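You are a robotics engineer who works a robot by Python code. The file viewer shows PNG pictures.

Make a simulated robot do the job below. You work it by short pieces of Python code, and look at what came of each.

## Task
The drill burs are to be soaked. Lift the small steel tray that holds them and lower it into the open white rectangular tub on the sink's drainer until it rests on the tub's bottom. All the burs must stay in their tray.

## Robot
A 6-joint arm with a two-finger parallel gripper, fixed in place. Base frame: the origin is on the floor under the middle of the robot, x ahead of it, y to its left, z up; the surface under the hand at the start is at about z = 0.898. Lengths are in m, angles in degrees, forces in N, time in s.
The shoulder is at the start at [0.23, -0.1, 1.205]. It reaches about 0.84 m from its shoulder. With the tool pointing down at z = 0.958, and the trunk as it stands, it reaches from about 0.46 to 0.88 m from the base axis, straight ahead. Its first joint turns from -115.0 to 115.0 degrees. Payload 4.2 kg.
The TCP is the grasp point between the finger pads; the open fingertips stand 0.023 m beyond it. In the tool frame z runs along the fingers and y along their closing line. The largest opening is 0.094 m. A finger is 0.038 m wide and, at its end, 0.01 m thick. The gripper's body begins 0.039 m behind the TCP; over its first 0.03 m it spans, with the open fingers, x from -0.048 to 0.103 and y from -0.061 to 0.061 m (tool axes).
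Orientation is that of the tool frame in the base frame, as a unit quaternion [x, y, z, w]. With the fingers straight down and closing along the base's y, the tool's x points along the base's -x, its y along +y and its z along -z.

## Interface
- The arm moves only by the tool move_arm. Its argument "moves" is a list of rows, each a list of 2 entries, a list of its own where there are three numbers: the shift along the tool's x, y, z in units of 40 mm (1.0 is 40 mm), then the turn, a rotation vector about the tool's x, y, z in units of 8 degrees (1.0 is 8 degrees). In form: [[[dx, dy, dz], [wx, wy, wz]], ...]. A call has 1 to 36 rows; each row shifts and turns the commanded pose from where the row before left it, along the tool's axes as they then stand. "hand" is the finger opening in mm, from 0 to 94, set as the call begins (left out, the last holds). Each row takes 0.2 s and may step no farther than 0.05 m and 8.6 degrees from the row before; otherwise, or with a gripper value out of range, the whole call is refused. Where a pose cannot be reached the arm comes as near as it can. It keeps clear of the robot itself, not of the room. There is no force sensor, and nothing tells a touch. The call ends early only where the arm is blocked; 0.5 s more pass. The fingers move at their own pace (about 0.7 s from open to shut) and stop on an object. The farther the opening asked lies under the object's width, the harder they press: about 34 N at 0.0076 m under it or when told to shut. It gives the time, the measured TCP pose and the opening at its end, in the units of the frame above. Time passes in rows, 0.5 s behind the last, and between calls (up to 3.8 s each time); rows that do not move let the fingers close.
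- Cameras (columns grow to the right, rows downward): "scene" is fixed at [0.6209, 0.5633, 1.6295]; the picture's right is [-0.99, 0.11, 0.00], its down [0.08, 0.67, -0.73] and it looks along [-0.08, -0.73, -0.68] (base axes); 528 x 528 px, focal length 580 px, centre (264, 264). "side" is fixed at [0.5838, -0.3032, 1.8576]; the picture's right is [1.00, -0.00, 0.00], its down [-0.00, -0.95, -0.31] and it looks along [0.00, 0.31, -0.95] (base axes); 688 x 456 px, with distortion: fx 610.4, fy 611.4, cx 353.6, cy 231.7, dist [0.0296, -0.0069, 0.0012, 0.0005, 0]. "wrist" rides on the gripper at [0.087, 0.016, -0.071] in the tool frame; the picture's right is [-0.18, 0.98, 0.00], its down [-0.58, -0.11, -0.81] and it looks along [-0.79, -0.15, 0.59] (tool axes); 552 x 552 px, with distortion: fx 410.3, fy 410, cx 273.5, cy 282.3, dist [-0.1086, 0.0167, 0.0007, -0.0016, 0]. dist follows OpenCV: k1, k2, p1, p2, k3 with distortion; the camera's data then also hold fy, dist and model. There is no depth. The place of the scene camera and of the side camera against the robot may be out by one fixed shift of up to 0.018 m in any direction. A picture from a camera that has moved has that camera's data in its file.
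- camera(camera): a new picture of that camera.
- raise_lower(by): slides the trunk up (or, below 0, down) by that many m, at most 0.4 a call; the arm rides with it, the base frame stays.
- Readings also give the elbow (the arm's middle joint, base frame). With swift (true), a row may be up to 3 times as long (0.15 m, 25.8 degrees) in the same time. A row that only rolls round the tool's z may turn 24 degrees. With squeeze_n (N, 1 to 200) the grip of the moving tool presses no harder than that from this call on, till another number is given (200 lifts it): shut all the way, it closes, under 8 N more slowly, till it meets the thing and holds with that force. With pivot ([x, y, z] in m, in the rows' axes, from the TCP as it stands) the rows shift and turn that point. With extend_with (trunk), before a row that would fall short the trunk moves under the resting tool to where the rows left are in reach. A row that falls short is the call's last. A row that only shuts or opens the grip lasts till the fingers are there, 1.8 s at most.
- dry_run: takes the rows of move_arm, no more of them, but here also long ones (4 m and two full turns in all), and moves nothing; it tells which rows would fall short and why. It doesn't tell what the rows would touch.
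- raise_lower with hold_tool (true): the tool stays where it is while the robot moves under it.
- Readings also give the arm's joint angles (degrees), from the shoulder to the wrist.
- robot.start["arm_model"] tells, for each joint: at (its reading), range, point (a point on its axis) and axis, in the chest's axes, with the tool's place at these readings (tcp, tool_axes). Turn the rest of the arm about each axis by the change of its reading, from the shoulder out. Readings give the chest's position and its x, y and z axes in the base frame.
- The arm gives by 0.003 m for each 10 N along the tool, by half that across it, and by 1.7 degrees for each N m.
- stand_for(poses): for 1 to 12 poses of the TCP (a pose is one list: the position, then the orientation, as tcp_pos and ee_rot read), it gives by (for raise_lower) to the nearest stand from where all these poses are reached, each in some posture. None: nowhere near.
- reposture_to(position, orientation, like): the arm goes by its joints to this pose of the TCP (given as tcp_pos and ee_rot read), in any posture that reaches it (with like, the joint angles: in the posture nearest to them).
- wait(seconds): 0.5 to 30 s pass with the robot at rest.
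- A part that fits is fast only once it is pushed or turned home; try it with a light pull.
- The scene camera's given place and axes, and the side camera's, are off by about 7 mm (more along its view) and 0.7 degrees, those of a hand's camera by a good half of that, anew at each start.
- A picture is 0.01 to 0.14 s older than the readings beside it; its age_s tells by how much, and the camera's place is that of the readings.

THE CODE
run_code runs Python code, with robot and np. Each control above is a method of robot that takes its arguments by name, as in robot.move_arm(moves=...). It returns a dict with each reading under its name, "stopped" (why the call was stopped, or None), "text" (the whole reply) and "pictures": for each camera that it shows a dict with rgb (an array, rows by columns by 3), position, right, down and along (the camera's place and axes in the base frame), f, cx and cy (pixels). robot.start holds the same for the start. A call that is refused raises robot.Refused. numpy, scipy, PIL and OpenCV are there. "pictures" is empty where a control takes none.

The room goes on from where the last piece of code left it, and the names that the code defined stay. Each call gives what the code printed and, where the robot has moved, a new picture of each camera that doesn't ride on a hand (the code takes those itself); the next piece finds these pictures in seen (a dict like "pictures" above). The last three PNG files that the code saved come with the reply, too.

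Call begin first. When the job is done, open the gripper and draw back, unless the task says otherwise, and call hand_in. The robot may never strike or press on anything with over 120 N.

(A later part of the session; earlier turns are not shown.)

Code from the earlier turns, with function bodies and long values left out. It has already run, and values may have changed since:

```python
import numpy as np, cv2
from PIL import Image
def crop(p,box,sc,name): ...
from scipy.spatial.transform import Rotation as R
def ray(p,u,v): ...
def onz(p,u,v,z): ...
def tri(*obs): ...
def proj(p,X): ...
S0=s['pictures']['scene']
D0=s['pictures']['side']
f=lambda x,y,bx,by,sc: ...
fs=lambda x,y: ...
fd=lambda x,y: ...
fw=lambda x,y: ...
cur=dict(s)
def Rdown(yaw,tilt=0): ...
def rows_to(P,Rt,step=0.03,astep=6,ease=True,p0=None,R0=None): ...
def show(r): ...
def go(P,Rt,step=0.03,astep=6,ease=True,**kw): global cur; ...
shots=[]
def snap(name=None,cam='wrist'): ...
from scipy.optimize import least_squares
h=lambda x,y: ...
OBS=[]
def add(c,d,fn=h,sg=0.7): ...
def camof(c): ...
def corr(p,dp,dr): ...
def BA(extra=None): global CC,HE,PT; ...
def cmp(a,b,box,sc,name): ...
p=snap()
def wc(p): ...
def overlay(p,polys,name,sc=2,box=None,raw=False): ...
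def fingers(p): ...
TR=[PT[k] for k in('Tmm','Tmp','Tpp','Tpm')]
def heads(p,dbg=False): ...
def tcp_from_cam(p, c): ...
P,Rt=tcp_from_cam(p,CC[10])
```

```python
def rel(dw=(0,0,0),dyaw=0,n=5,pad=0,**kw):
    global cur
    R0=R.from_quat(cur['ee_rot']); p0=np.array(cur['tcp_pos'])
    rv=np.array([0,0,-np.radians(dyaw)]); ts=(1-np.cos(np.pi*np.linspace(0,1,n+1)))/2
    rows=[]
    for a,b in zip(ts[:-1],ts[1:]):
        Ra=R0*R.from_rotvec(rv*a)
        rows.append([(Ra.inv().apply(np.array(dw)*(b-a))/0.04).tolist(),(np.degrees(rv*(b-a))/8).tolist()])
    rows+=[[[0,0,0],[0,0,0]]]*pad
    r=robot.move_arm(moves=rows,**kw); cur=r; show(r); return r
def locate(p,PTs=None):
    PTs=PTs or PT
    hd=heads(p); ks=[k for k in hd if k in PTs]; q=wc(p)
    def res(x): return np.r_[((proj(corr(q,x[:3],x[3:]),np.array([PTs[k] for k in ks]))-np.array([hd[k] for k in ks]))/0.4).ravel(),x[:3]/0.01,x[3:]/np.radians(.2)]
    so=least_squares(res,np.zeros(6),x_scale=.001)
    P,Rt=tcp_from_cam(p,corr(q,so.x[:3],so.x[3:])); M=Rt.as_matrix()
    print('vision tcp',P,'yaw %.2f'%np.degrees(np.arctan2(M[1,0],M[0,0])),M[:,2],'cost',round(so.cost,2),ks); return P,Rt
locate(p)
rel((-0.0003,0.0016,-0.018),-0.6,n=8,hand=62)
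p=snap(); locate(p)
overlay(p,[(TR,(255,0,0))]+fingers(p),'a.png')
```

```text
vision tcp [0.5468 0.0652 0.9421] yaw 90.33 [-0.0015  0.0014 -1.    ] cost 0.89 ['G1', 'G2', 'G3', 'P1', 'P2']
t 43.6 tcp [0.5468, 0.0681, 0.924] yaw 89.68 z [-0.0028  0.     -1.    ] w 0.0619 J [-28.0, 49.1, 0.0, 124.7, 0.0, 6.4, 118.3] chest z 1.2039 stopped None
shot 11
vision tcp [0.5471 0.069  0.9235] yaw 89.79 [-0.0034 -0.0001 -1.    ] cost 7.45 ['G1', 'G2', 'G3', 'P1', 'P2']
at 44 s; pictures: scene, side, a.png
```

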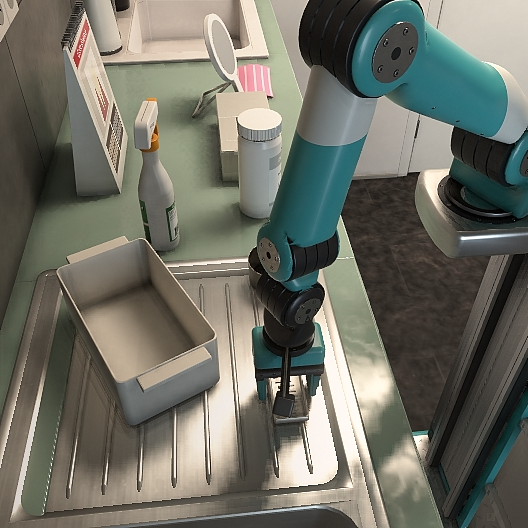

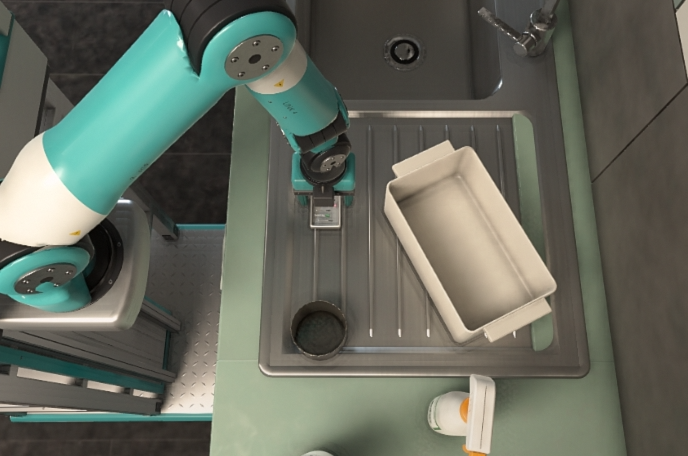

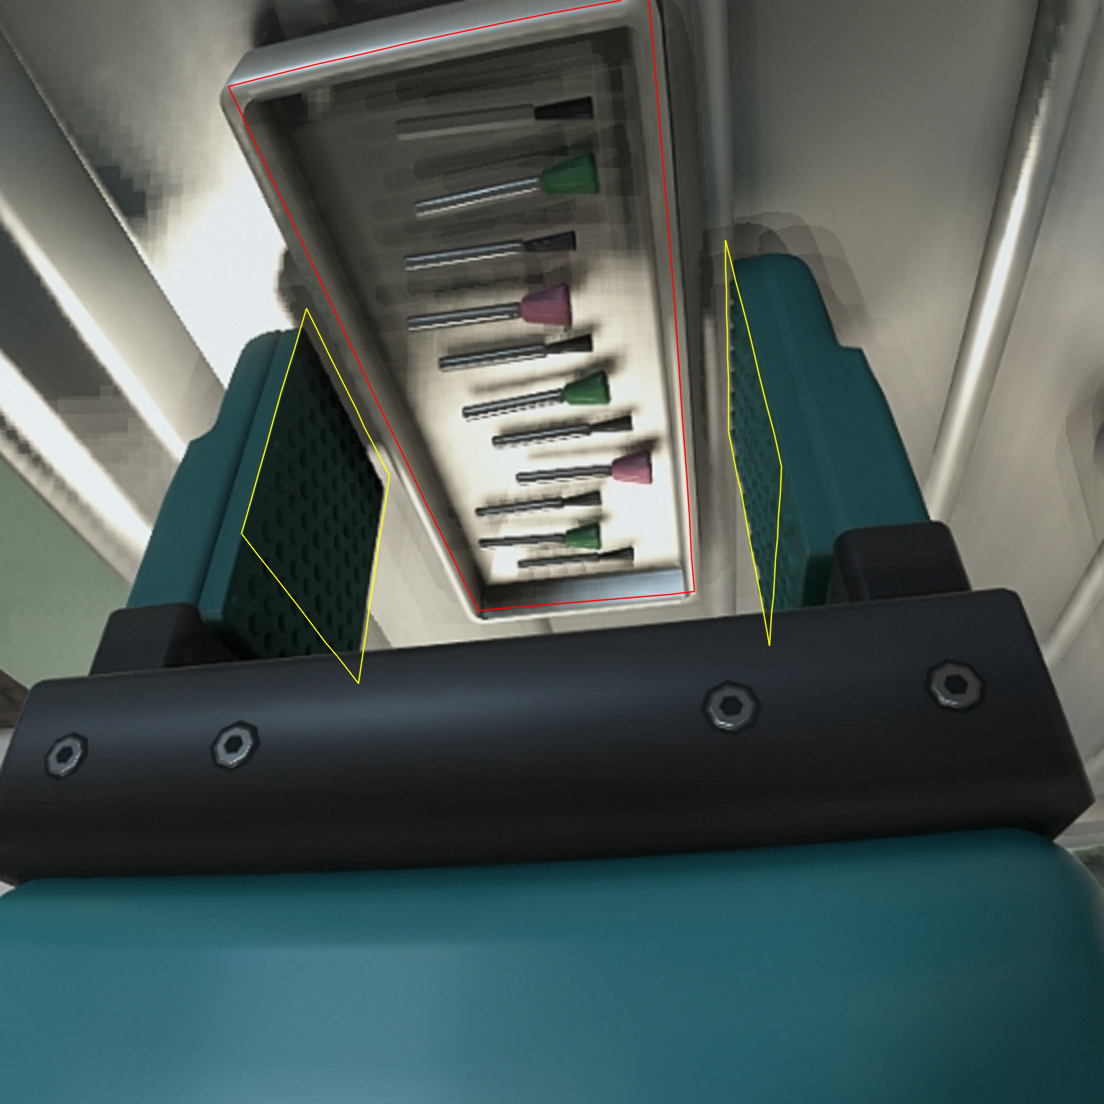

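```python
Cs=[];Ms=[]
for q in shots:
    Rm=R.from_quat(q['q']); Cs.append(Rm.inv().apply(q['position']-q['tcp'])); Ms.append(Rm.inv()*R.from_matrix(np.stack([q['right'],q['down'],q['along']],1)))
print(np.array(Cs))
C0=np.median(Cs,0); M0=R.from_quat([m.as_quat() for m in Ms]).mean()
print(C0,M0.as_matrix().T,[round(np.degrees((M0.inv()*m).magnitude()),2) for m in Ms])
Mn=M0.as_matrix()
CT=corr(dict(shots[0],position=C0,right=Mn[:,0],down=Mn[:,1],along=Mn[:,2]),HE[:3],HE[3:])  # camera in tool frame
def tcp_from_cam(p,c):
    Mc=R.from_matrix(np.stack([c['right'],c['down'],c['along']],1)); Mt=R.from_matrix(np.stack([CT['right'],CT['down'],CT['along']],1))
    Rt=Mc*Mt.inv(); return c['position']-Rt.apply(CT['position']),Rt
def fingers(p):
    P,Rm=tcp_from_cam(p,wc(p));w=p['w']/2
    return [([P+Rm.apply([x,sg*w,z]) for x,z in((.019,.023),(-.019,.023),(-.019,-.02),(.019,-.02))],(255,255,0)) for sg in(1,-1)]
locate(shots[10]);locate(shots[11])
print(tcp_from_cam(p,wc(p))[0])
overlay(p,[(TR,(255,0,0))]+fingers(p),'a.png')
```

```text
[[ 0.0858  0.0168 -0.0703]
 [ 0.0865  0.0175 -0.0698]
 [ 0.0862  0.0176 -0.071 ]
 [ 0.0856  0.0175 -0.0716]
 [ 0.0864  0.0168 -0.0714]
 [ 0.0875  0.015  -0.0708]
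 [ 0.0856  0.016  -0.0707]
 [ 0.0877  0.0162 -0.07  ]
 [ 0.0856  0.0183 -0.0714]
 [ 0.0855  0.0184 -0.0719]
 [ 0.0874  0.017  -0.0717]
 [ 0.0857  0.0161 -0.0731]]
[ 0.086   0.0169 -0.0712] [[-0.1842  0.9829 -0.    ]
 [-0.5811 -0.1089 -0.8065]
 [-0.7927 -0.1486  0.5912]] [np.float64(0.2), np.float64(0.04), np.float64(0.14), np.float64(0.14), np.float64(0.09), np.float64(0.13), np.float64(0.09), np.float64(0.13), np.float64(0.11), np.float64(0.13), np.float64(0.1), np.float64(0.08)]
vision tcp [0.5468 0.0665 0.9427] yaw 90.29 [-0.0024  0.     -1.    ] cost 0.89 ['G1', 'G2', 'G3', 'P1', 'P2']
vision tcp [0.5464 0.0687 0.9255] yaw 89.82 [-0.0021 -0.0002 -1.    ] cost 7.45 ['G1', 'G2', 'G3', 'P1', 'P2']
[0.5461 0.0678 0.9259]
at 44 s; pictures: a.png
```

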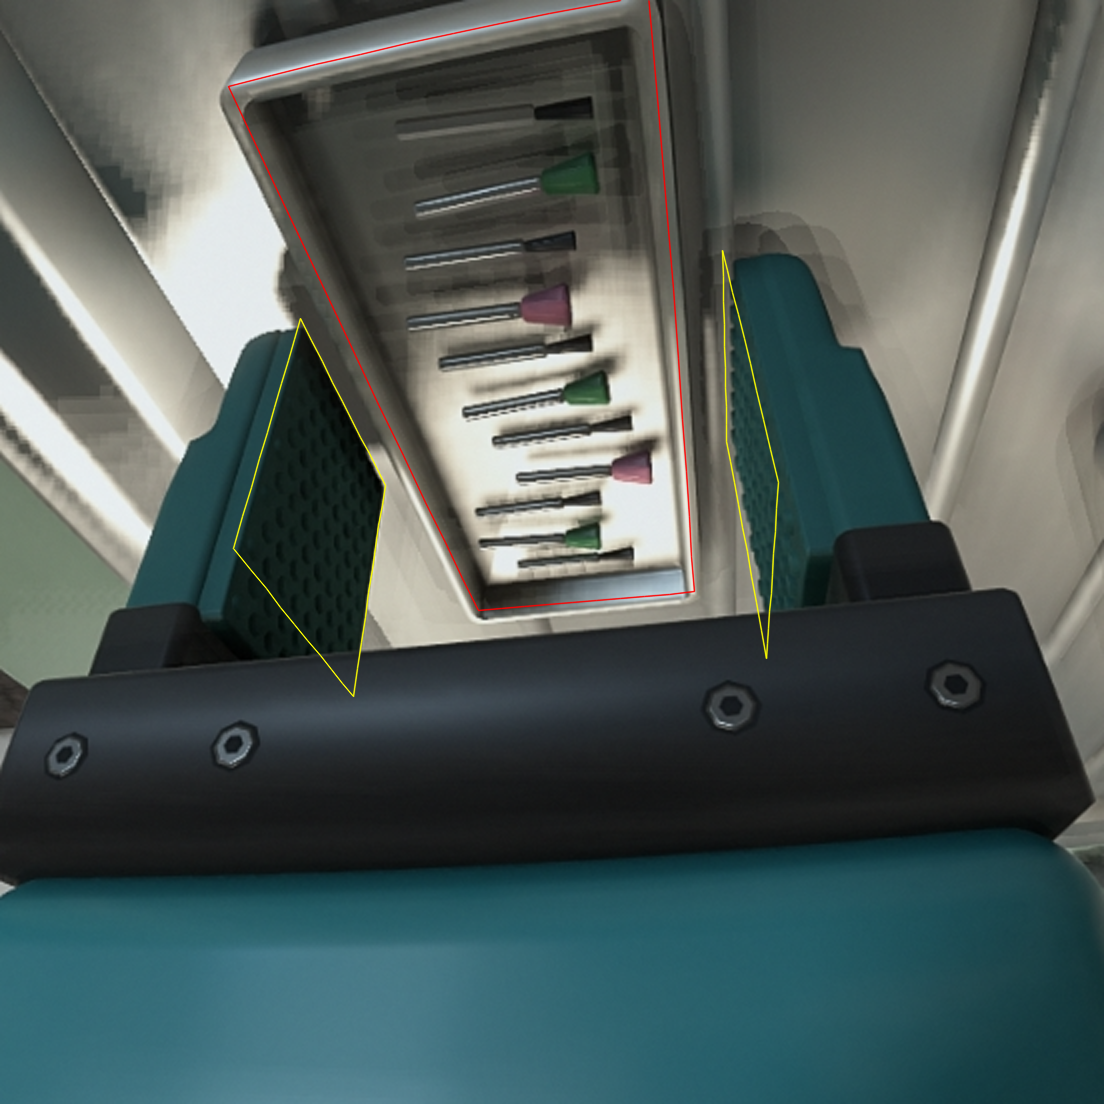

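```python
rel((0,-0.001,-0.002),0,n=3,hand=56)
p=snap(); locate(p)
cur=robot.move_arm(moves=[[[0,0,0],[0,0,0]]]*8,hand=0,squeeze_n=7); show(cur)
p=snap(); locate(p)
cur=robot.move_arm(moves=[[[0,0,0],[0,0,0]]]*4,hand=0,squeeze_n=16); show(cur)
p=snap(); locate(p)
overlay(p,[(TR,(255,0,0))]+fingers(p),'a.png')
```

```text
t 44.8 tcp [0.5454, 0.0666, 0.9233] yaw 89.35 z [-0.0028  0.     -1.    ] w 0.0559 J [-27.7, 49.5, 0.0, 124.7, -0.1, 6.0, 118.5] chest z 1.2039 stopped None
shot 12
vision tcp [0.5464 0.0667 0.923 ] yaw 89.33 [-0.003   0.0001 -1.    ] cost 9.78 ['G1', 'G2', 'G3', 'P1', 'P2']
t 47.2 tcp [0.5455, 0.0666, 0.9233] yaw 89.35 z [-0.0014  0.0014 -1.    ] w 0.0498 J [-27.7, 49.5, 0.0, 124.7, -0.1, 6.0, 118.5] chest z 1.2039 stopped None
shot 13
vision tcp [0.5457 0.0666 0.9228] yaw 89.63 [-0.0029  0.0007 -1.    ] cost 17.44 ['G1', 'G2', 'G3', 'P1', 'P2']
t 48.1 tcp [0.5455, 0.0666, 0.9233] yaw 89.35 z [-0.0014  0.0014 -1.    ] w 0.0493 J [-27.7, 49.5, 0.0, 124.7, -0.1, 6.0, 118.5] chest z 1.2039 stopped None
shot 14
vision tcp [0.5457 0.0666 0.9227] yaw 89.65 [-0.0028  0.0006 -1.    ] cost 18.03 ['G1', 'G2', 'G3', 'P1', 'P2']
at 48 s; pictures: scene, side, a.png
```

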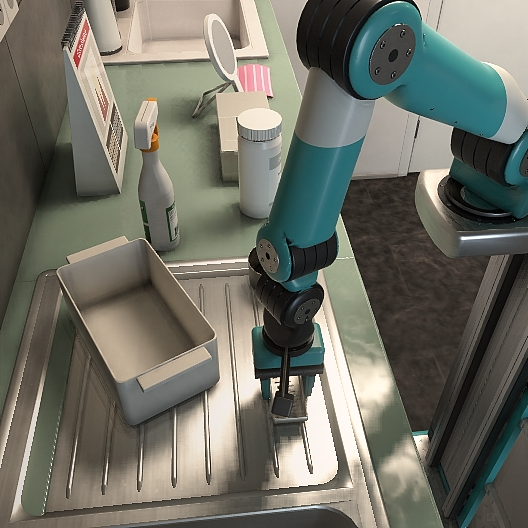

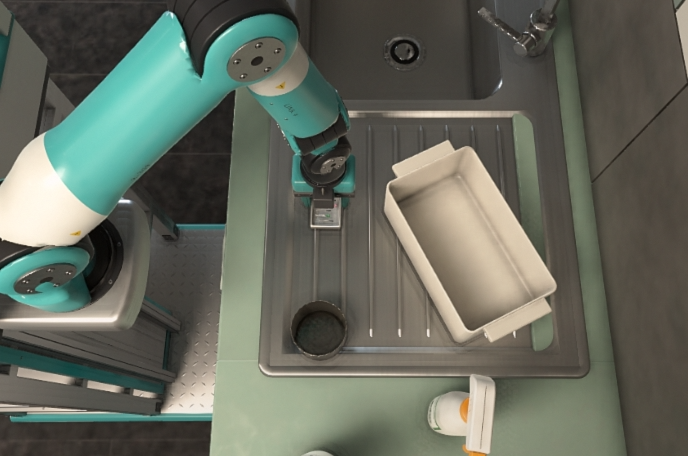

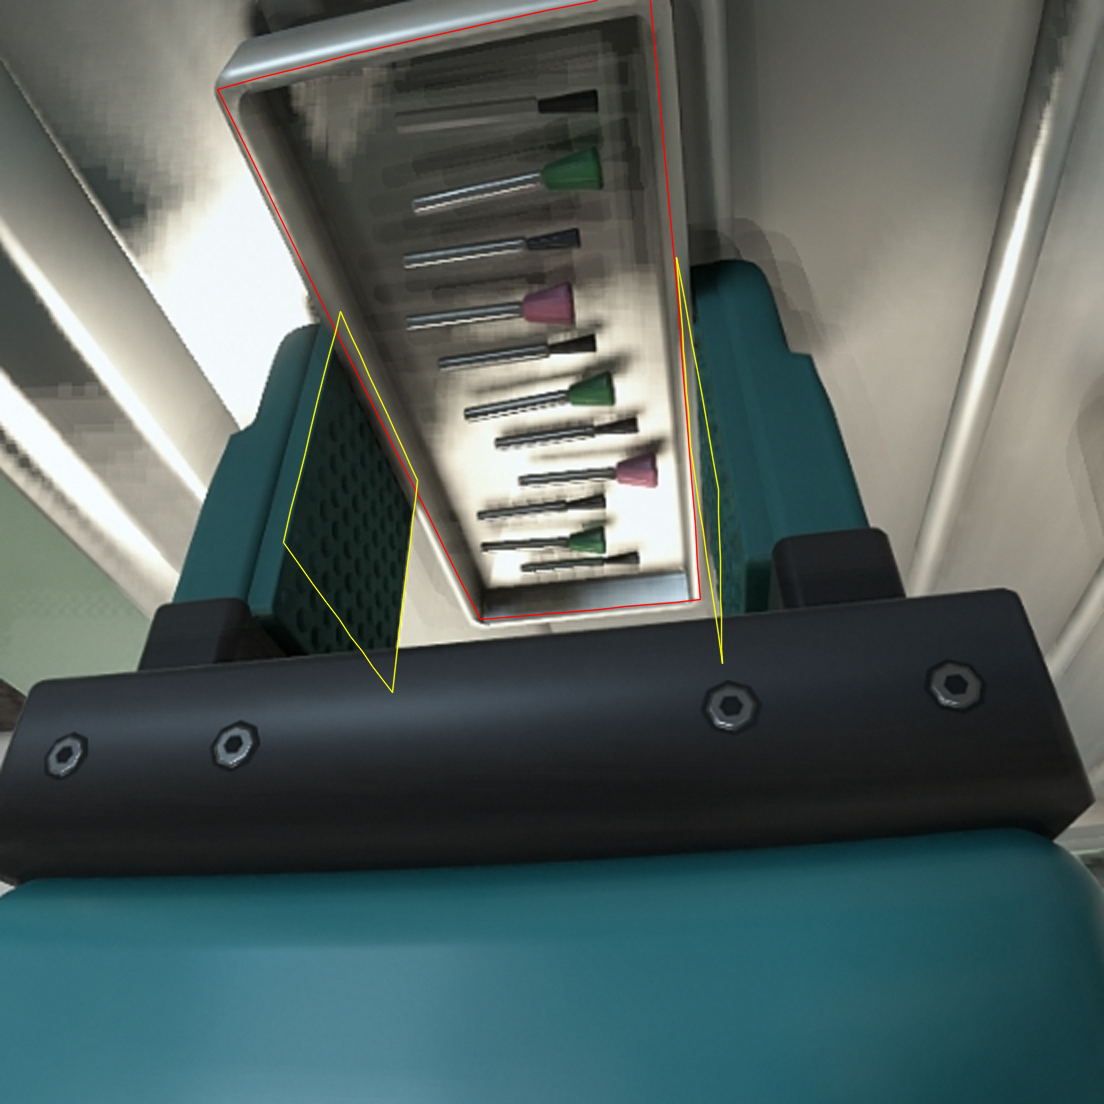

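```python
pg=p
rel((0,0,0.015),0,n=8)
p=snap('a.png')
print({k:np.round(v-heads(pg).get(k,np.zeros(2)),1) for k,v in heads(p).items()})
```

```text
t 49.8 tcp [0.5469, 0.066, 0.9386] yaw 89.35 z [-0.0028  0.     -1.    ] w 0.0503 J [-27.7, 46.9, 0.0, 125.5, -0.1, 7.8, 118.5] chest z 1.2039 stopped None
shot 15
{'G1': array([ -7.9, -24.2]), 'G2': array([ -6.7, -28.2]), 'G3': array([-89.7, -29.3]), 'G4': array([292.9, 241.9]), 'P1': array([ -7.1, -27.2]), 'P2': array([ -7.9, -28.9])}
at 50 s; pictures: scene, side, a.png
```

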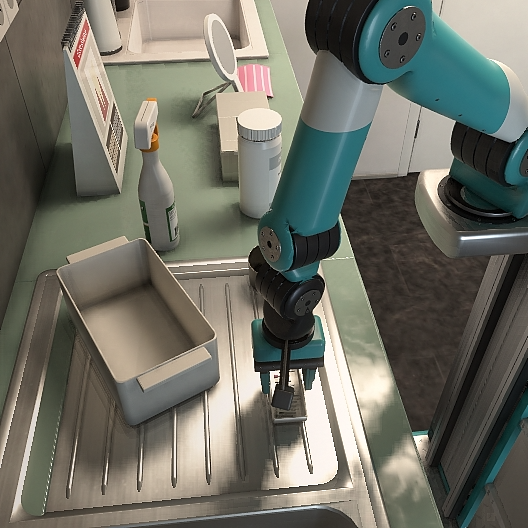

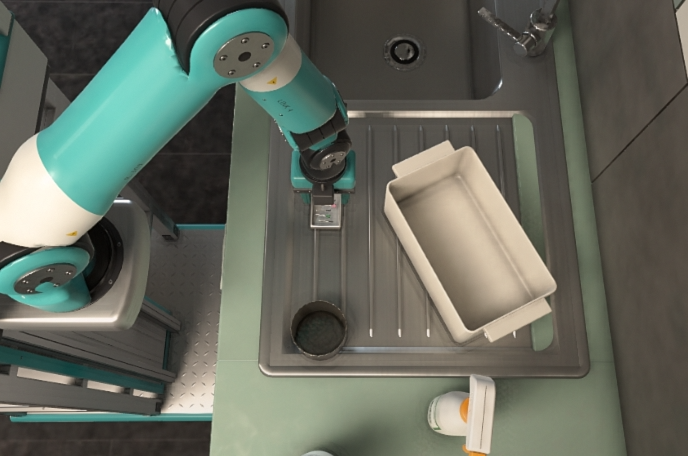

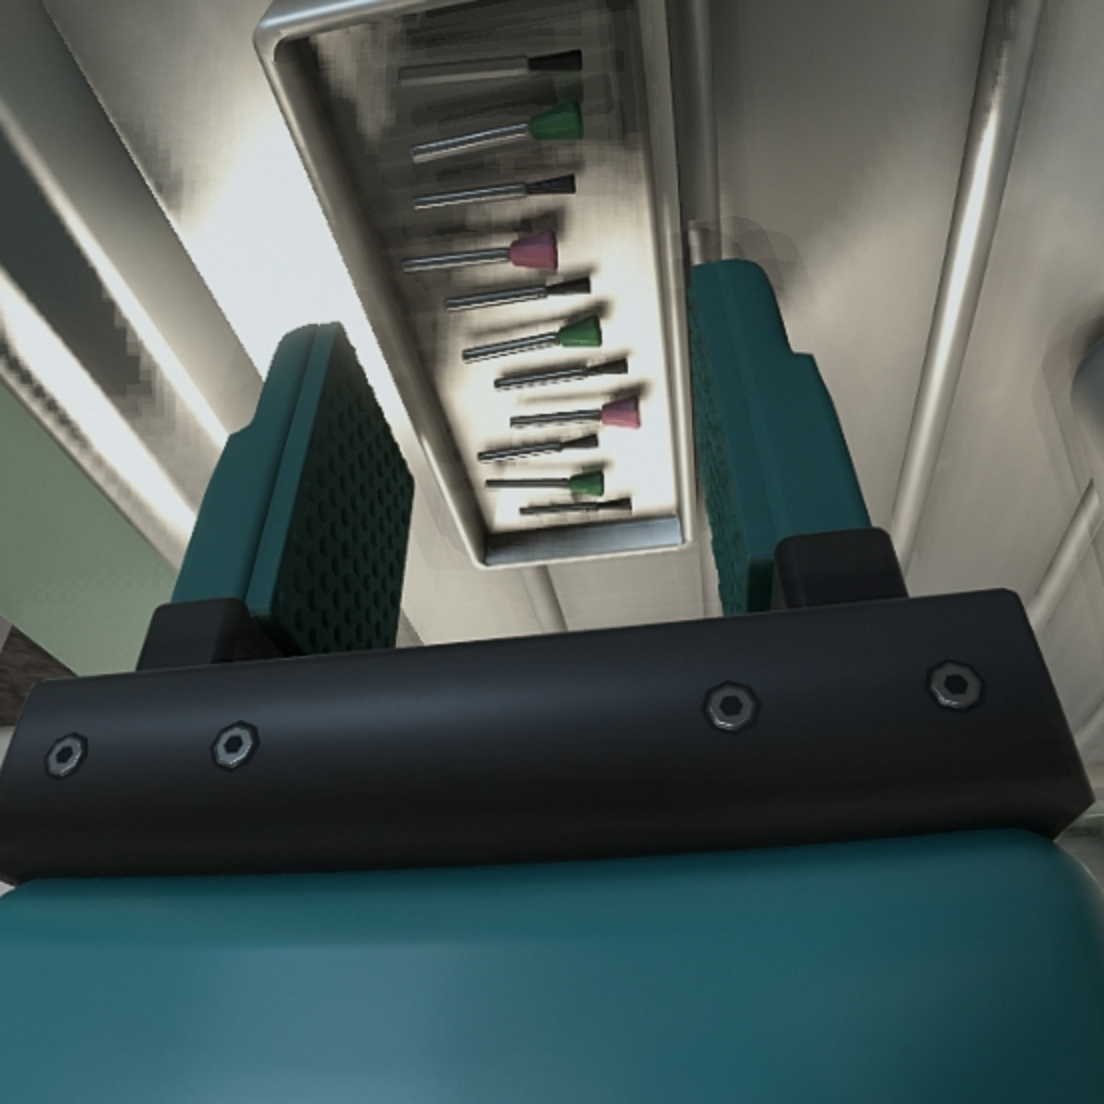

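```python
print(cur['text'])
cur=robot.wait(seconds=1.0); print(cur['text'])
p=snap()
overlay(p,[(TR,(255,0,0))]+fingers(p),'a.png')
cmp(S0,seen['scene'],(245,335,335,440),6,'b.png')
cmp(D0,seen['side'],(285,145,370,245),6,'c.png')
```

```text
t: 49.8
tcp_pos: [0.5469, 0.066, 0.9386]
ee_rot: [0.711, 0.703, -0.001, -0.001]
gripper_width: 0.0503
joint angles: [-27.7, 46.9, 0.0, 125.5, -0.1, 7.8, 118.5]
elbow: [0.479, 0.0302, 1.4163]
joints allow a turn about the tool's z of: [50.0, -290.0]
trunk travel left (down, up): [-0.8, 0.19]
chest position: [0.2307, 0.0002, 1.2039]
chest axes: [[1.0, 0.0, 0.0], [0.0, 1.0, 0.0], [0.0, 0.0, 1.0]]
t: 52.9
tcp_pos: [0.547, 0.0661, 0.9391]
ee_rot: [0.711, 0.703, 0.0, -0.001]
gripper_width: 0.0009
joint angles: [-27.7, 46.8, 0.0, 125.5, 0.0, 7.8, 118.5]
elbow: [0.479, 0.0302, 1.4163]
trunk travel left (down, up): [-0.8, 0.19]
chest position: [0.2308, 0.0002, 1.2039]
chest axes: [[1.0, 0.0, -0.0001], [0.0, 1.0, 0.0], [0.0001, 0.0, 1.0]]
shot 16
at 53 s; pictures: scene, side, a.png, b.png, c.png
```

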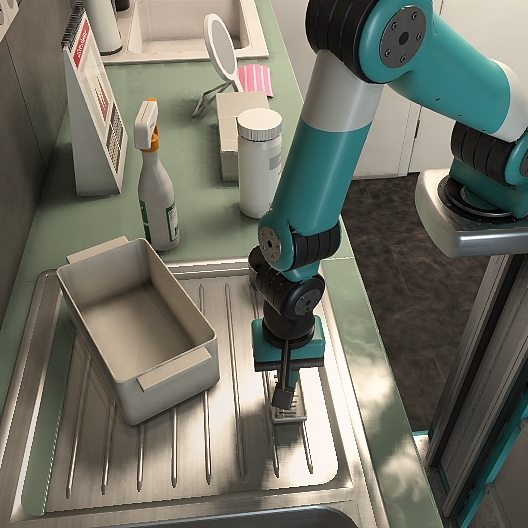

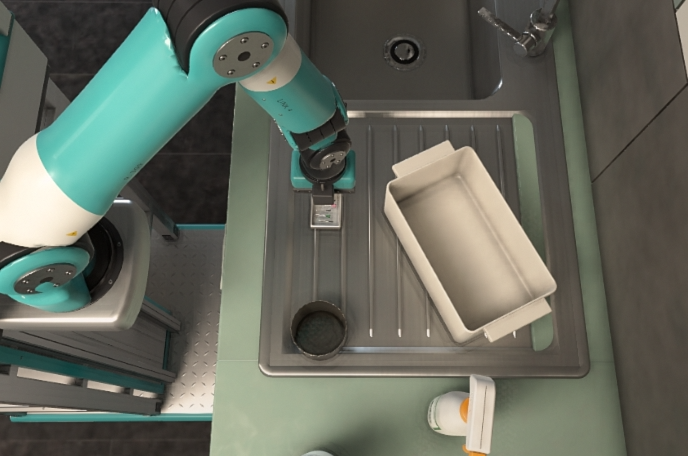

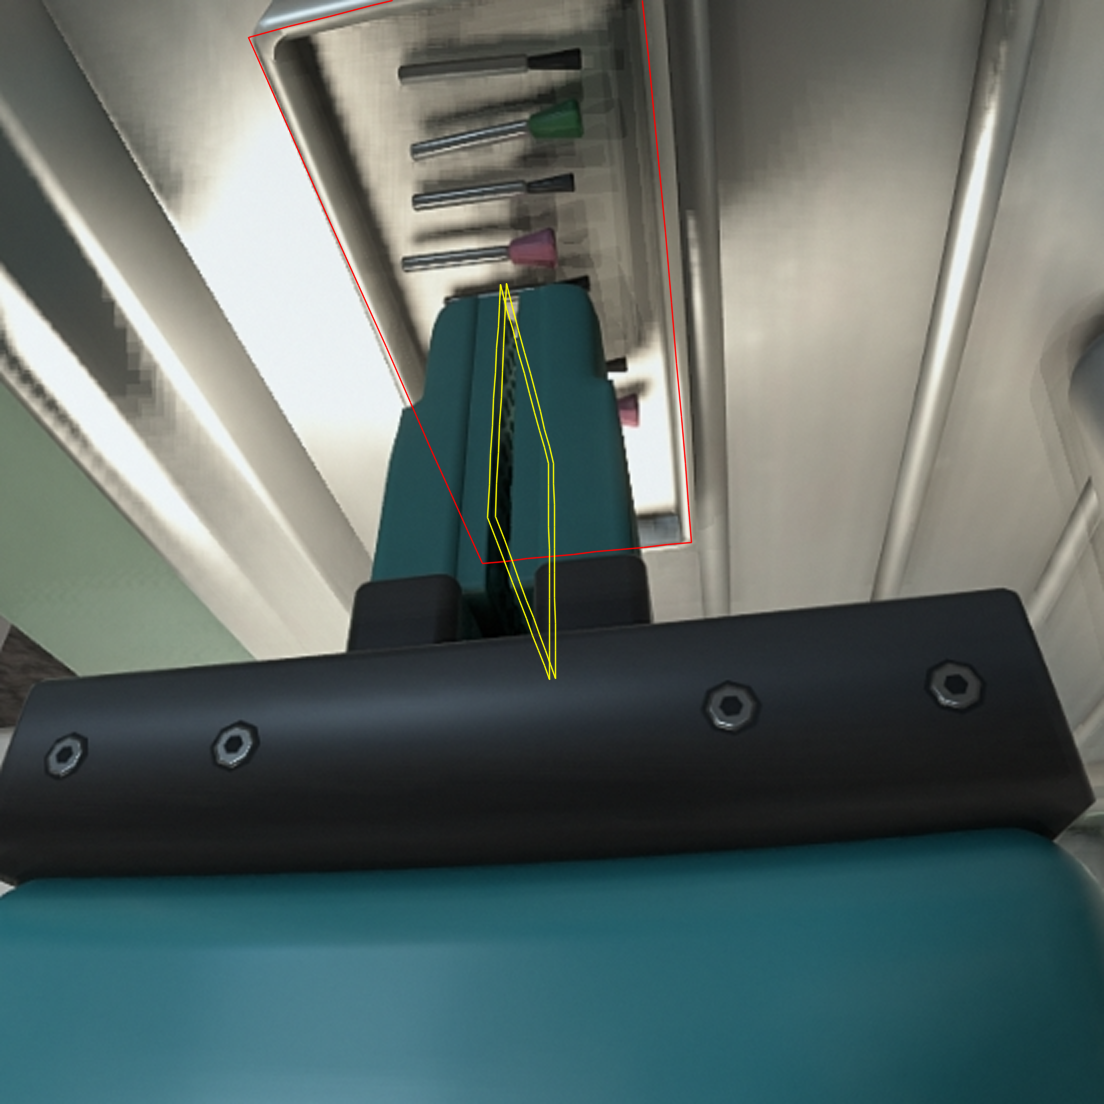

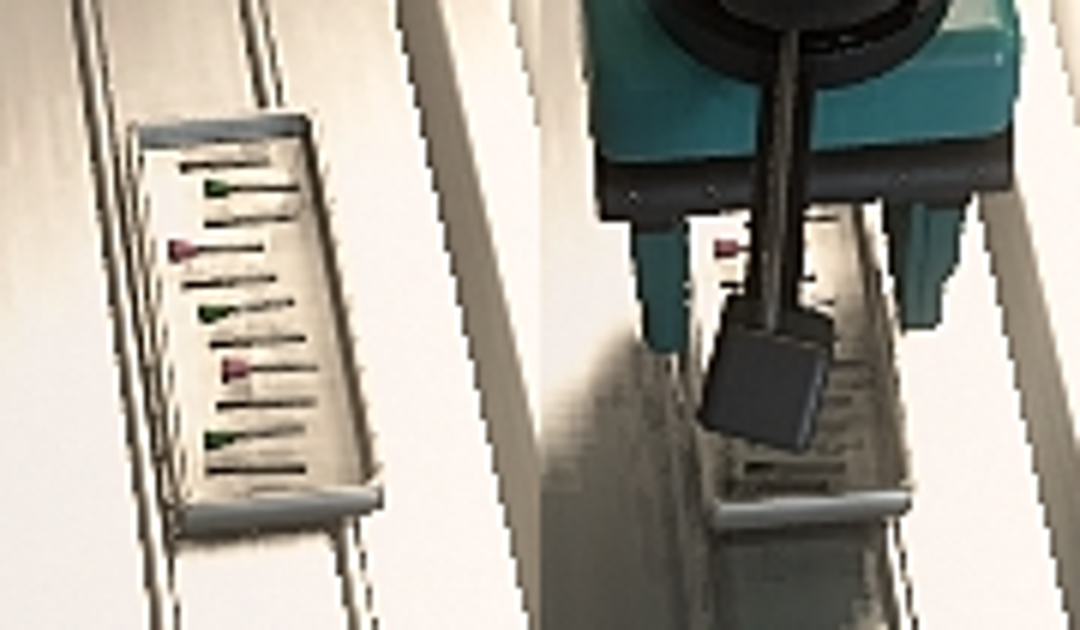

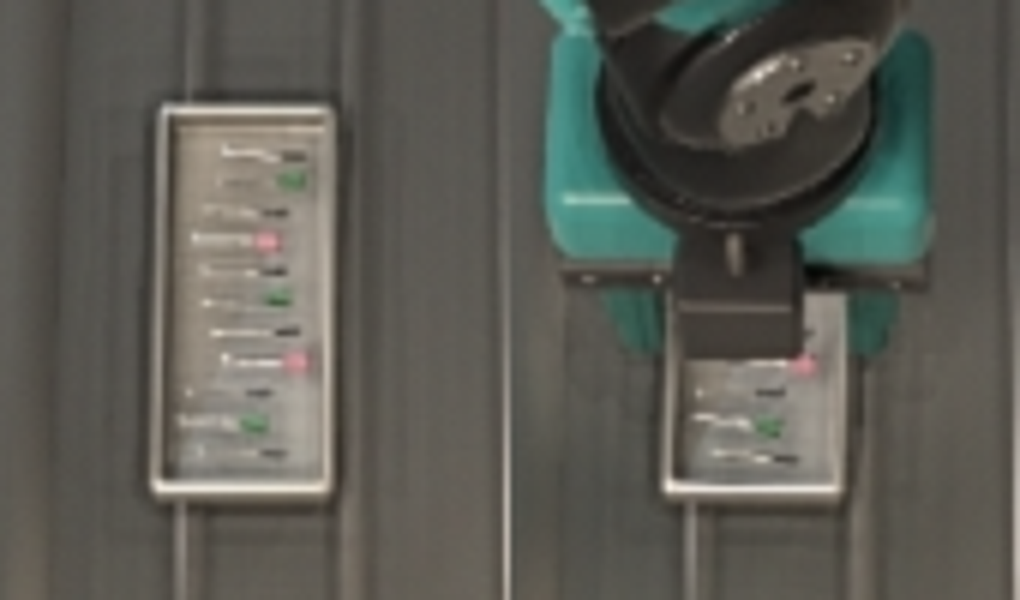

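```python
Z=[[0,0,0],[0,0,0]]
cur=robot.move_arm(moves=[Z]*4,hand=59,squeeze_n=200); show(cur)
p=snap()
rel((0,0.0003,-0.0160),0,n=8,pad=1)
p=snap('a.png'); print(tcp_from_cam(p,wc(p))[0])
overlay(p,[(TR,(255,0,0))]+fingers(p),'a.png')
```

```text
t 54.2 tcp [0.547, 0.066, 0.9389] yaw 89.35 z [-0.0014  0.0014 -1.    ] w 0.0594 J [-27.7, 46.8, 0.0, 125.5, 0.0, 7.8, 118.4] chest z 1.2039 stopped None
shot 17
t 56.1 tcp [0.5475, 0.067, 0.9224] yaw 89.35 z [-0.0014  0.0014 -1.    ] w 0.0594 J [-27.8, 49.5, 0.0, 124.4, 0.0, 6.1, 118.6] chest z 1.2039 stopped None
shot 18
[0.5483 0.0682 0.9239]
at 56 s; pictures: scene, side, a.png
```

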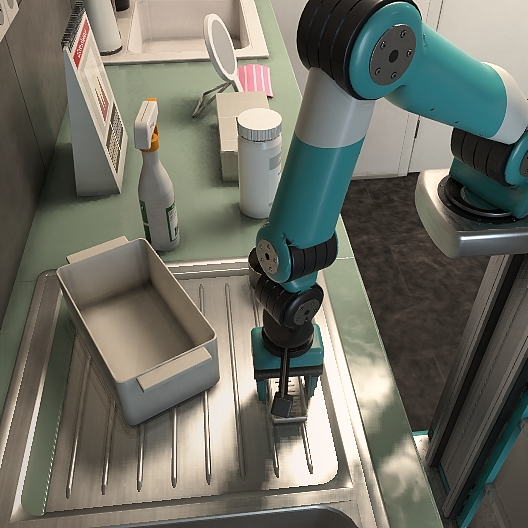

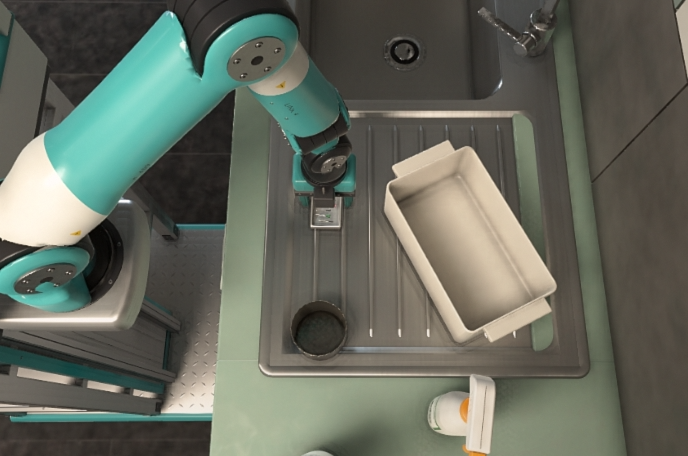

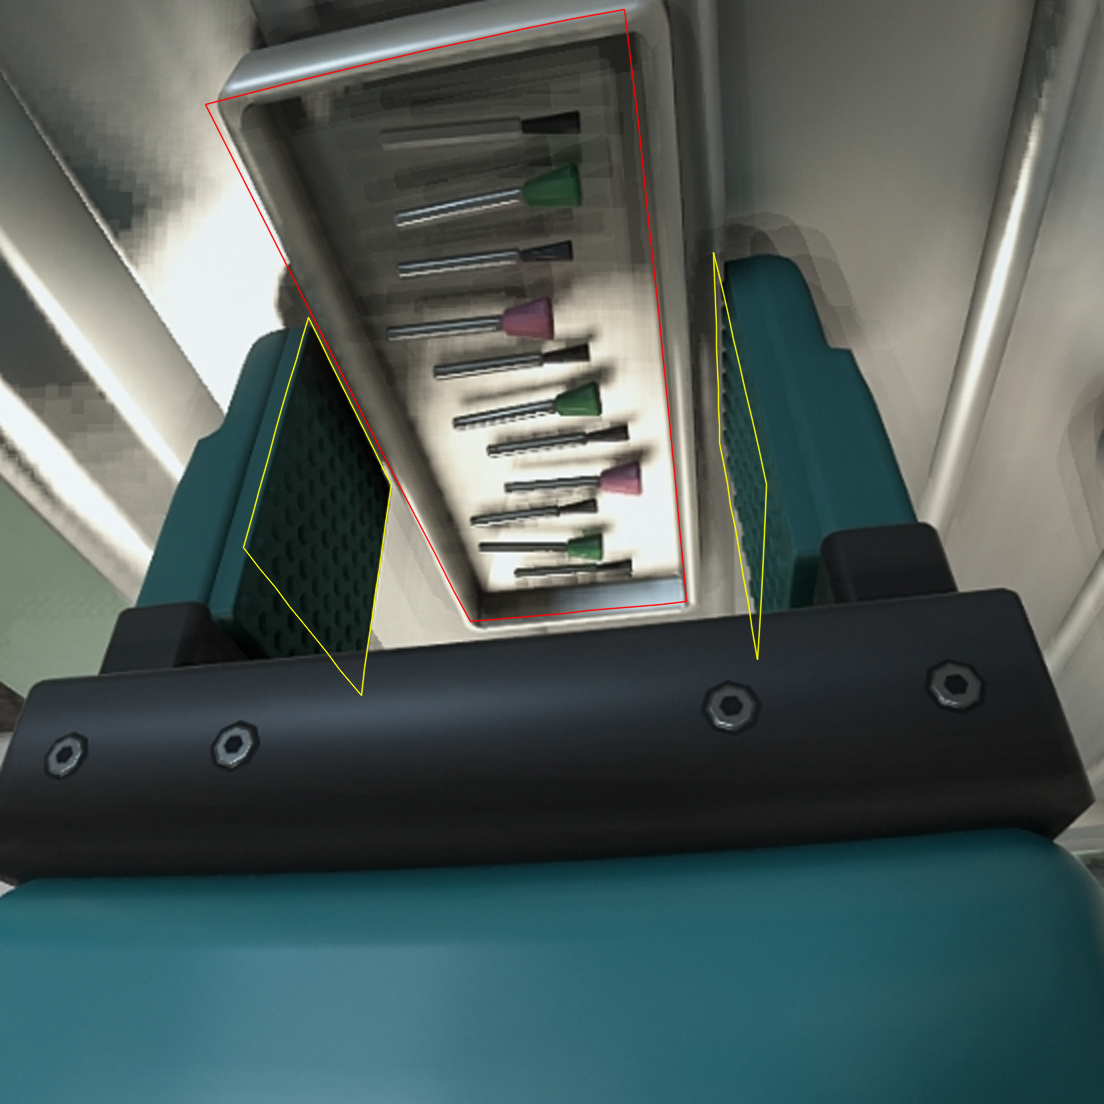

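```python
rel((-0.0005,-0.0005,-0.0004),0,n=2,pad=1,hand=54)
cur=robot.move_arm(moves=[Z]*4,hand=44); show(cur)
for i in range(4):
    cur=robot.move_arm(moves=[Z]*2); show(cur)
cur=robot.wait(seconds=1.0); show(cur)
pg=snap('a.png')
```

```text
t 57.1 tcp [0.5455, 0.0659, 0.9203] yaw 89.35 z [-0.0014  0.0014 -1.    ] w 0.0543 J [-27.8, 49.7, 0.0, 124.6, 0.0, 5.7, 118.5] chest z 1.2039 stopped None
t 58.3 tcp [0.5455, 0.066, 0.9202] yaw 89.35 z [-0.0014  0.0014 -1.    ] w 0.0495 J [-27.8, 49.7, 0.0, 124.6, 0.0, 5.7, 118.5] chest z 1.2039 stopped None
t 58.8 tcp [0.5456, 0.066, 0.9202] yaw 89.35 z [-0.0014  0.0014 -1.    ] w 0.0495 J [-27.8, 49.7, 0.0, 124.6, 0.0, 5.7, 118.5] chest z 1.2039 stopped None
t 59.3 tcp [0.5456, 0.066, 0.9202] yaw 89.35 z [-0.0014  0.0014 -1.    ] w 0.0495 J [-27.8, 49.7, 0.0, 124.6, 0.0, 5.7, 118.5] chest z 1.2039 stopped None
t 59.8 tcp [0.5456, 0.066, 0.9202] yaw 89.35 z [-0.0014  0.0014 -1.    ] w 0.0495 J [-27.8, 49.7, 0.0, 124.6, 0.0, 5.7, 118.5] chest z 1.2039 stopped None
t 60.3 tcp [0.5456, 0.066, 0.9202] yaw 89.35 z [-0.0014  0.0014 -1.    ] w 0.0495 J [-27.8, 49.7, 0.0, 124.6, 0.0, 5.7, 118.5] chest z 1.2039 stopped None
t 61.3 tcp [0.5456, 0.066, 0.9202] yaw 89.35 z [-0.0014  0.0014 -1.    ] w 0.0495 J [-27.8, 49.7, 0.0, 124.6, 0.0, 5.7, 118.5] chest z 1.2039 stopped None
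shot 19
at 61 s; pictures: scene, side, a.png
```

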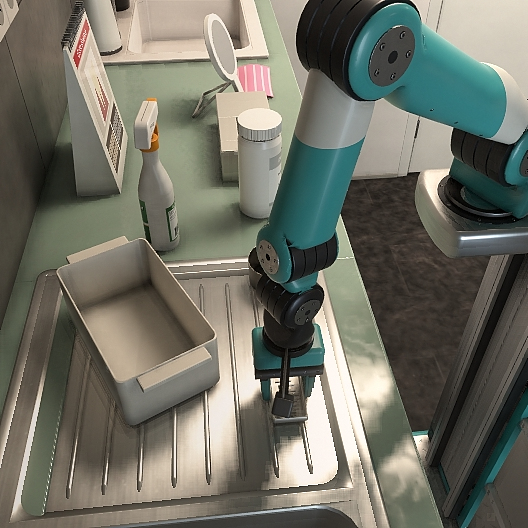

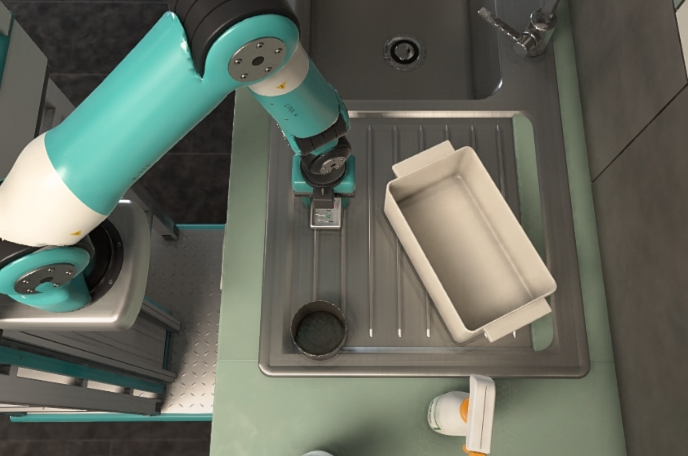

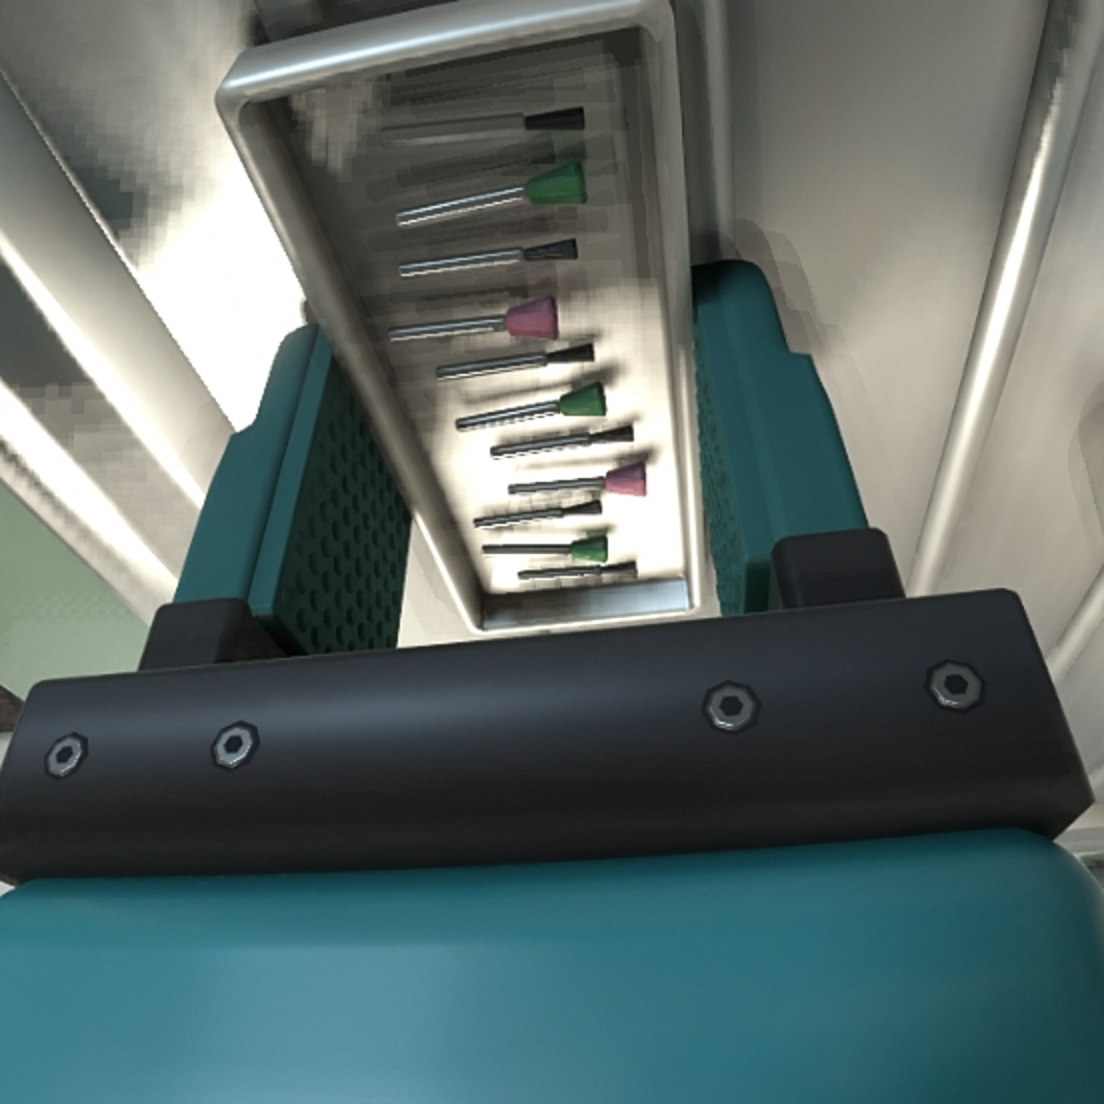

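```python
def shift(a,b,box=(100,0,360,320)):
    out=[]
    for (x,y) in [(116,50),(278,92),(265,159),(312,240),(243,310),(345,303)]:
        T=cv2.cvtColor(a['rgb'],cv2.COLOR_RGB2GRAY)[max(0,y-10):y+10,x-12:x+12]
        I=cv2.cvtColor(b['rgb'],cv2.COLOR_RGB2GRAY)[max(0,y-30):y+30,x-32:x+32]
        m=cv2.matchTemplate(I,T,cv2.TM_CCOEFF_NORMED);_,v,_,l=cv2.minMaxLoc(m)
        out.append((l[0]-20,l[1]-20,round(v,2)))
    print(out)
rel((0,0,0.003),0,n=4,pad=2)
p=snap('a.png'); shift(pg,p)
rel((0,0,0.004),0,n=4,pad=2)
p=snap('b.png'); shift(pg,p)
```

```text
t 62.6 tcp [0.5466, 0.0661, 0.9243] yaw 89.35 z [-0.0014  0.0014 -1.    ] w 0.0495 J [-27.8, 49.2, 0.0, 124.8, 0.0, 6.2, 118.5] chest z 1.2039 stopped None
shot 20
[(0, 0, 1.0), (0, 0, 0.99), (0, 0, 1.0), (0, 0, 1.0), (0, 0, 1.0), (0, 0, 1.0)]
t 63.9 tcp [0.5452, 0.0659, 0.9297] yaw 89.35 z [-0.0014  0.0014 -1.    ] w 0.0495 J [-27.8, 48.3, 0.0, 125.2, 0.0, 6.6, 118.5] chest z 1.2039 stopped None
shot 21
[(0, 0, 1.0), (0, 0, 0.98), (0, 0, 1.0), (0, 0, 1.0), (0, 0, 1.0), (0, 0, 1.0)]
at 64 s; pictures: scene, side, a.png, b.png
```

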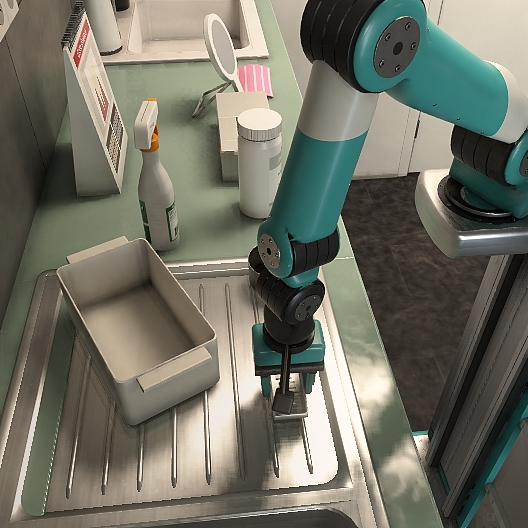

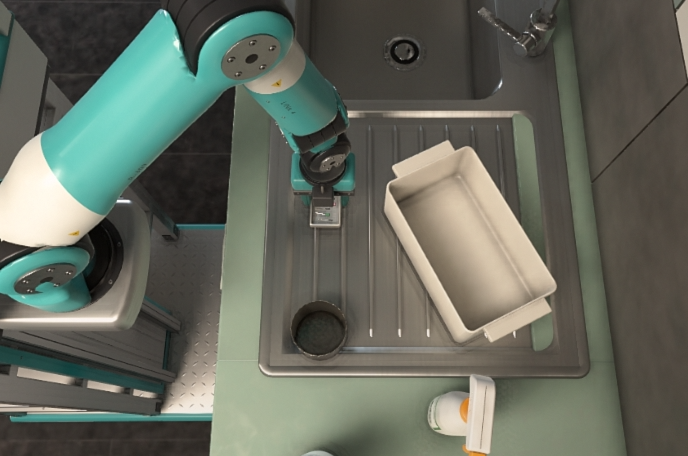

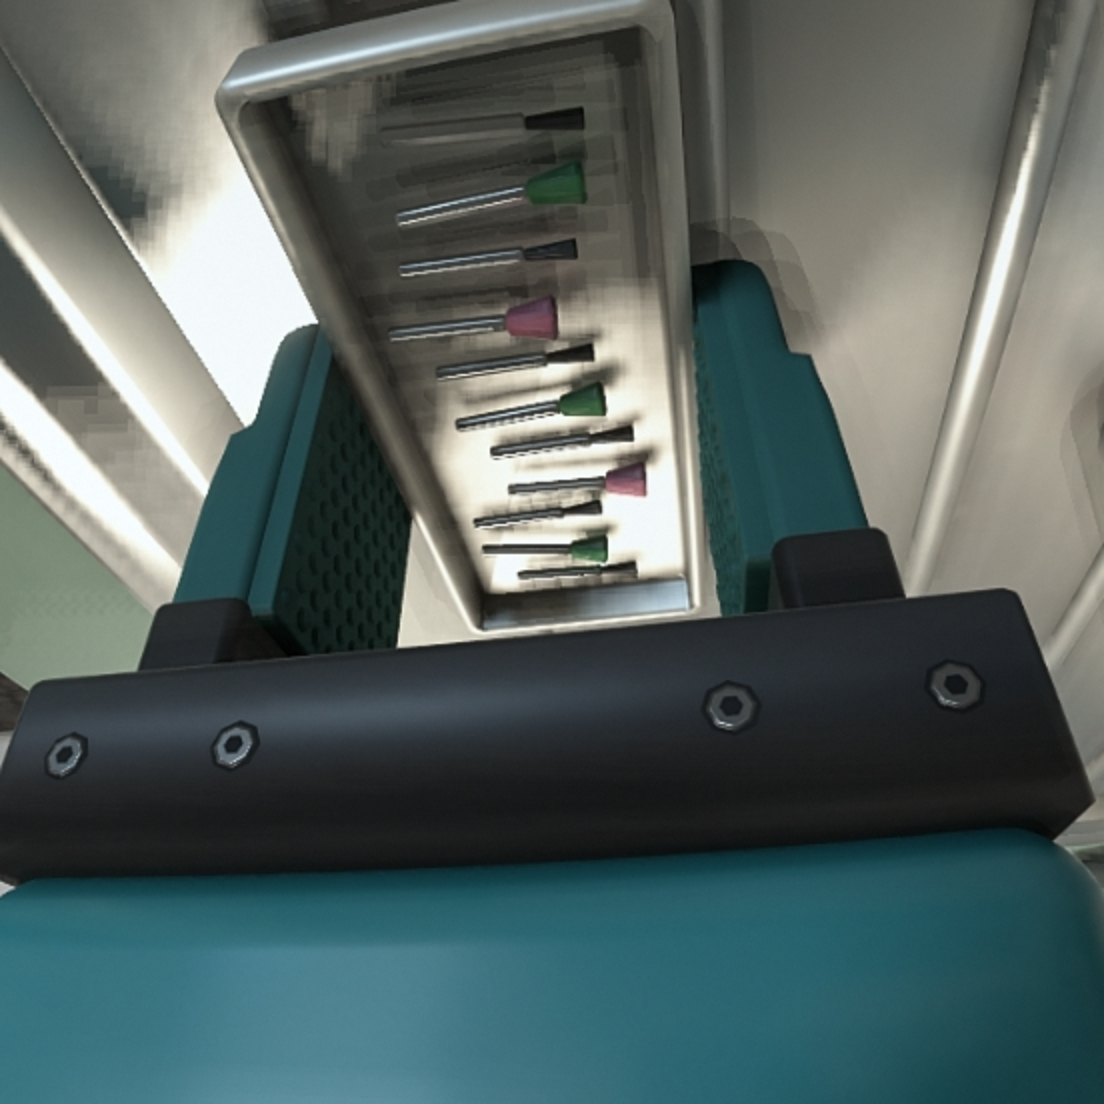

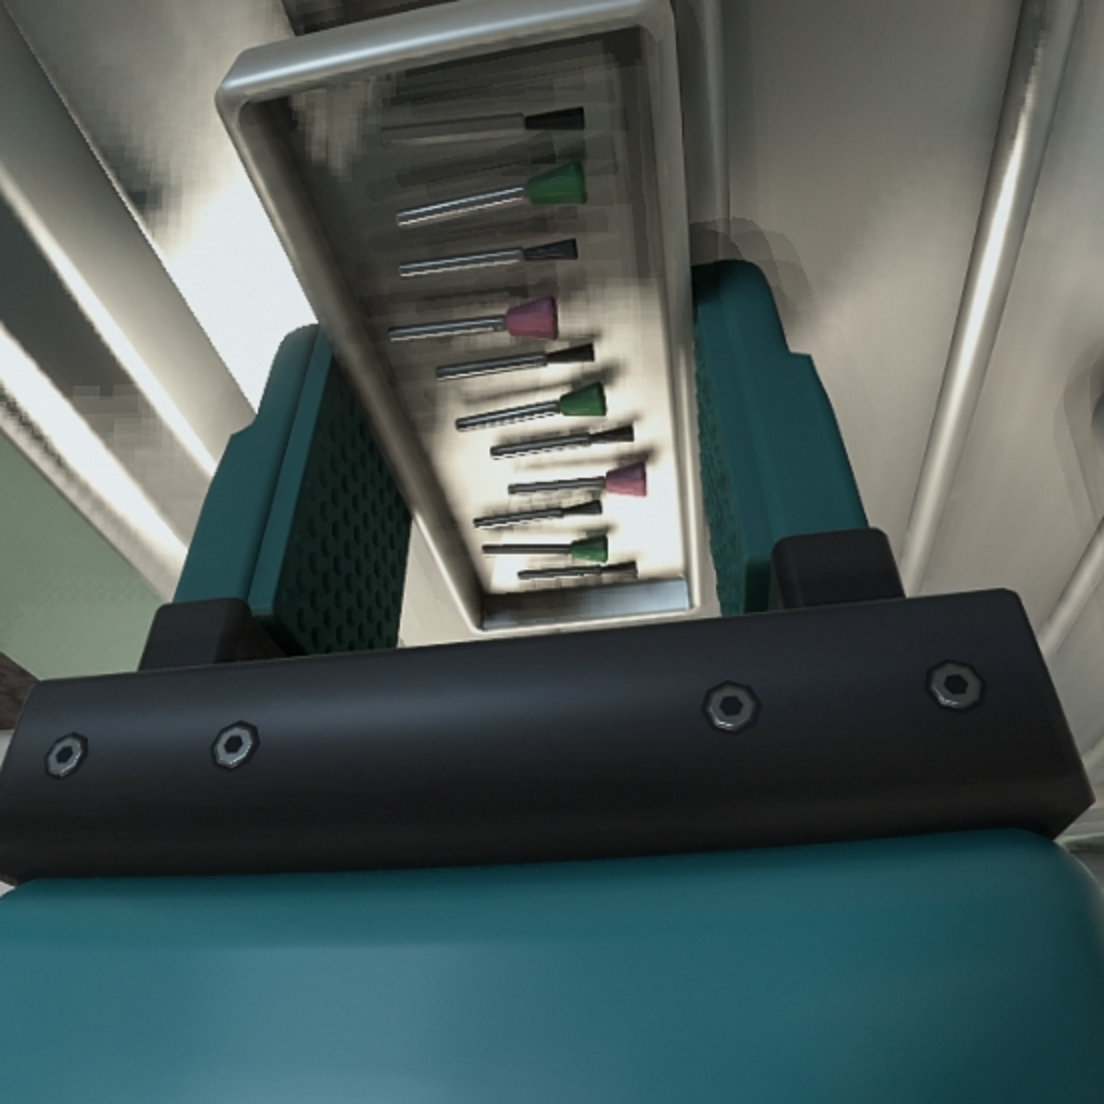

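```python
cur=robot.wait(seconds=4); show(cur)
p=snap(); shift(pg,p)
assert abs(cur['gripper_width']-0.0495)<0.0004
rel((0,0,0.012),0,n=6,pad=2)
p=snap(); shift(pg,p)
assert abs(cur['gripper_width']-0.0495)<0.0004
rel((0,0,0.125),0,n=20,pad=2)
p=snap('a.png'); shift(pg,p)
```

```text
t 67.9 tcp [0.5452, 0.0659, 0.9296] yaw 89.35 z [-0.0014  0.0014 -1.    ] w 0.0495 J [-27.8, 48.3, 0.0, 125.1, 0.0, 6.6, 118.5] chest z 1.2039 stopped None
shot 22
[(0, 0, 1.0), (0, 0, 0.99), (0, 0, 1.0), (0, 0, 1.0), (0, 0, 1.0), (0, 0, 1.0)]
t 69.6 tcp [0.5455, 0.0659, 0.9427] yaw 89.35 z [-0.0014  0.0014 -1.    ] w 0.0495 J [-27.8, 46.2, 0.0, 125.8, 0.0, 8.1, 118.5] chest z 1.2039 stopped None
shot 23
[(0, 0, 1.0), (0, 0, 0.97), (0, 0, 1.0), (0, 0, 1.0), (0, 0, 1.0), (0, 0, 0.99)]
t 74.1 tcp [0.5464, 0.0667, 1.0662] yaw 89.35 z [-0.0014  0.0014 -1.    ] w 0.0495 J [-27.7, 25.9, 0.0, 127.4, 0.0, 26.8, 118.4] chest z 1.2039 stopped None
shot 24
[(0, 0, 0.85), (0, 0, 0.94), (0, 0, 0.89), (0, 0, 0.99), (0, 0, 0.99), (0, 0, 0.8)]
at 74 s; pictures: scene, side, a.png
```

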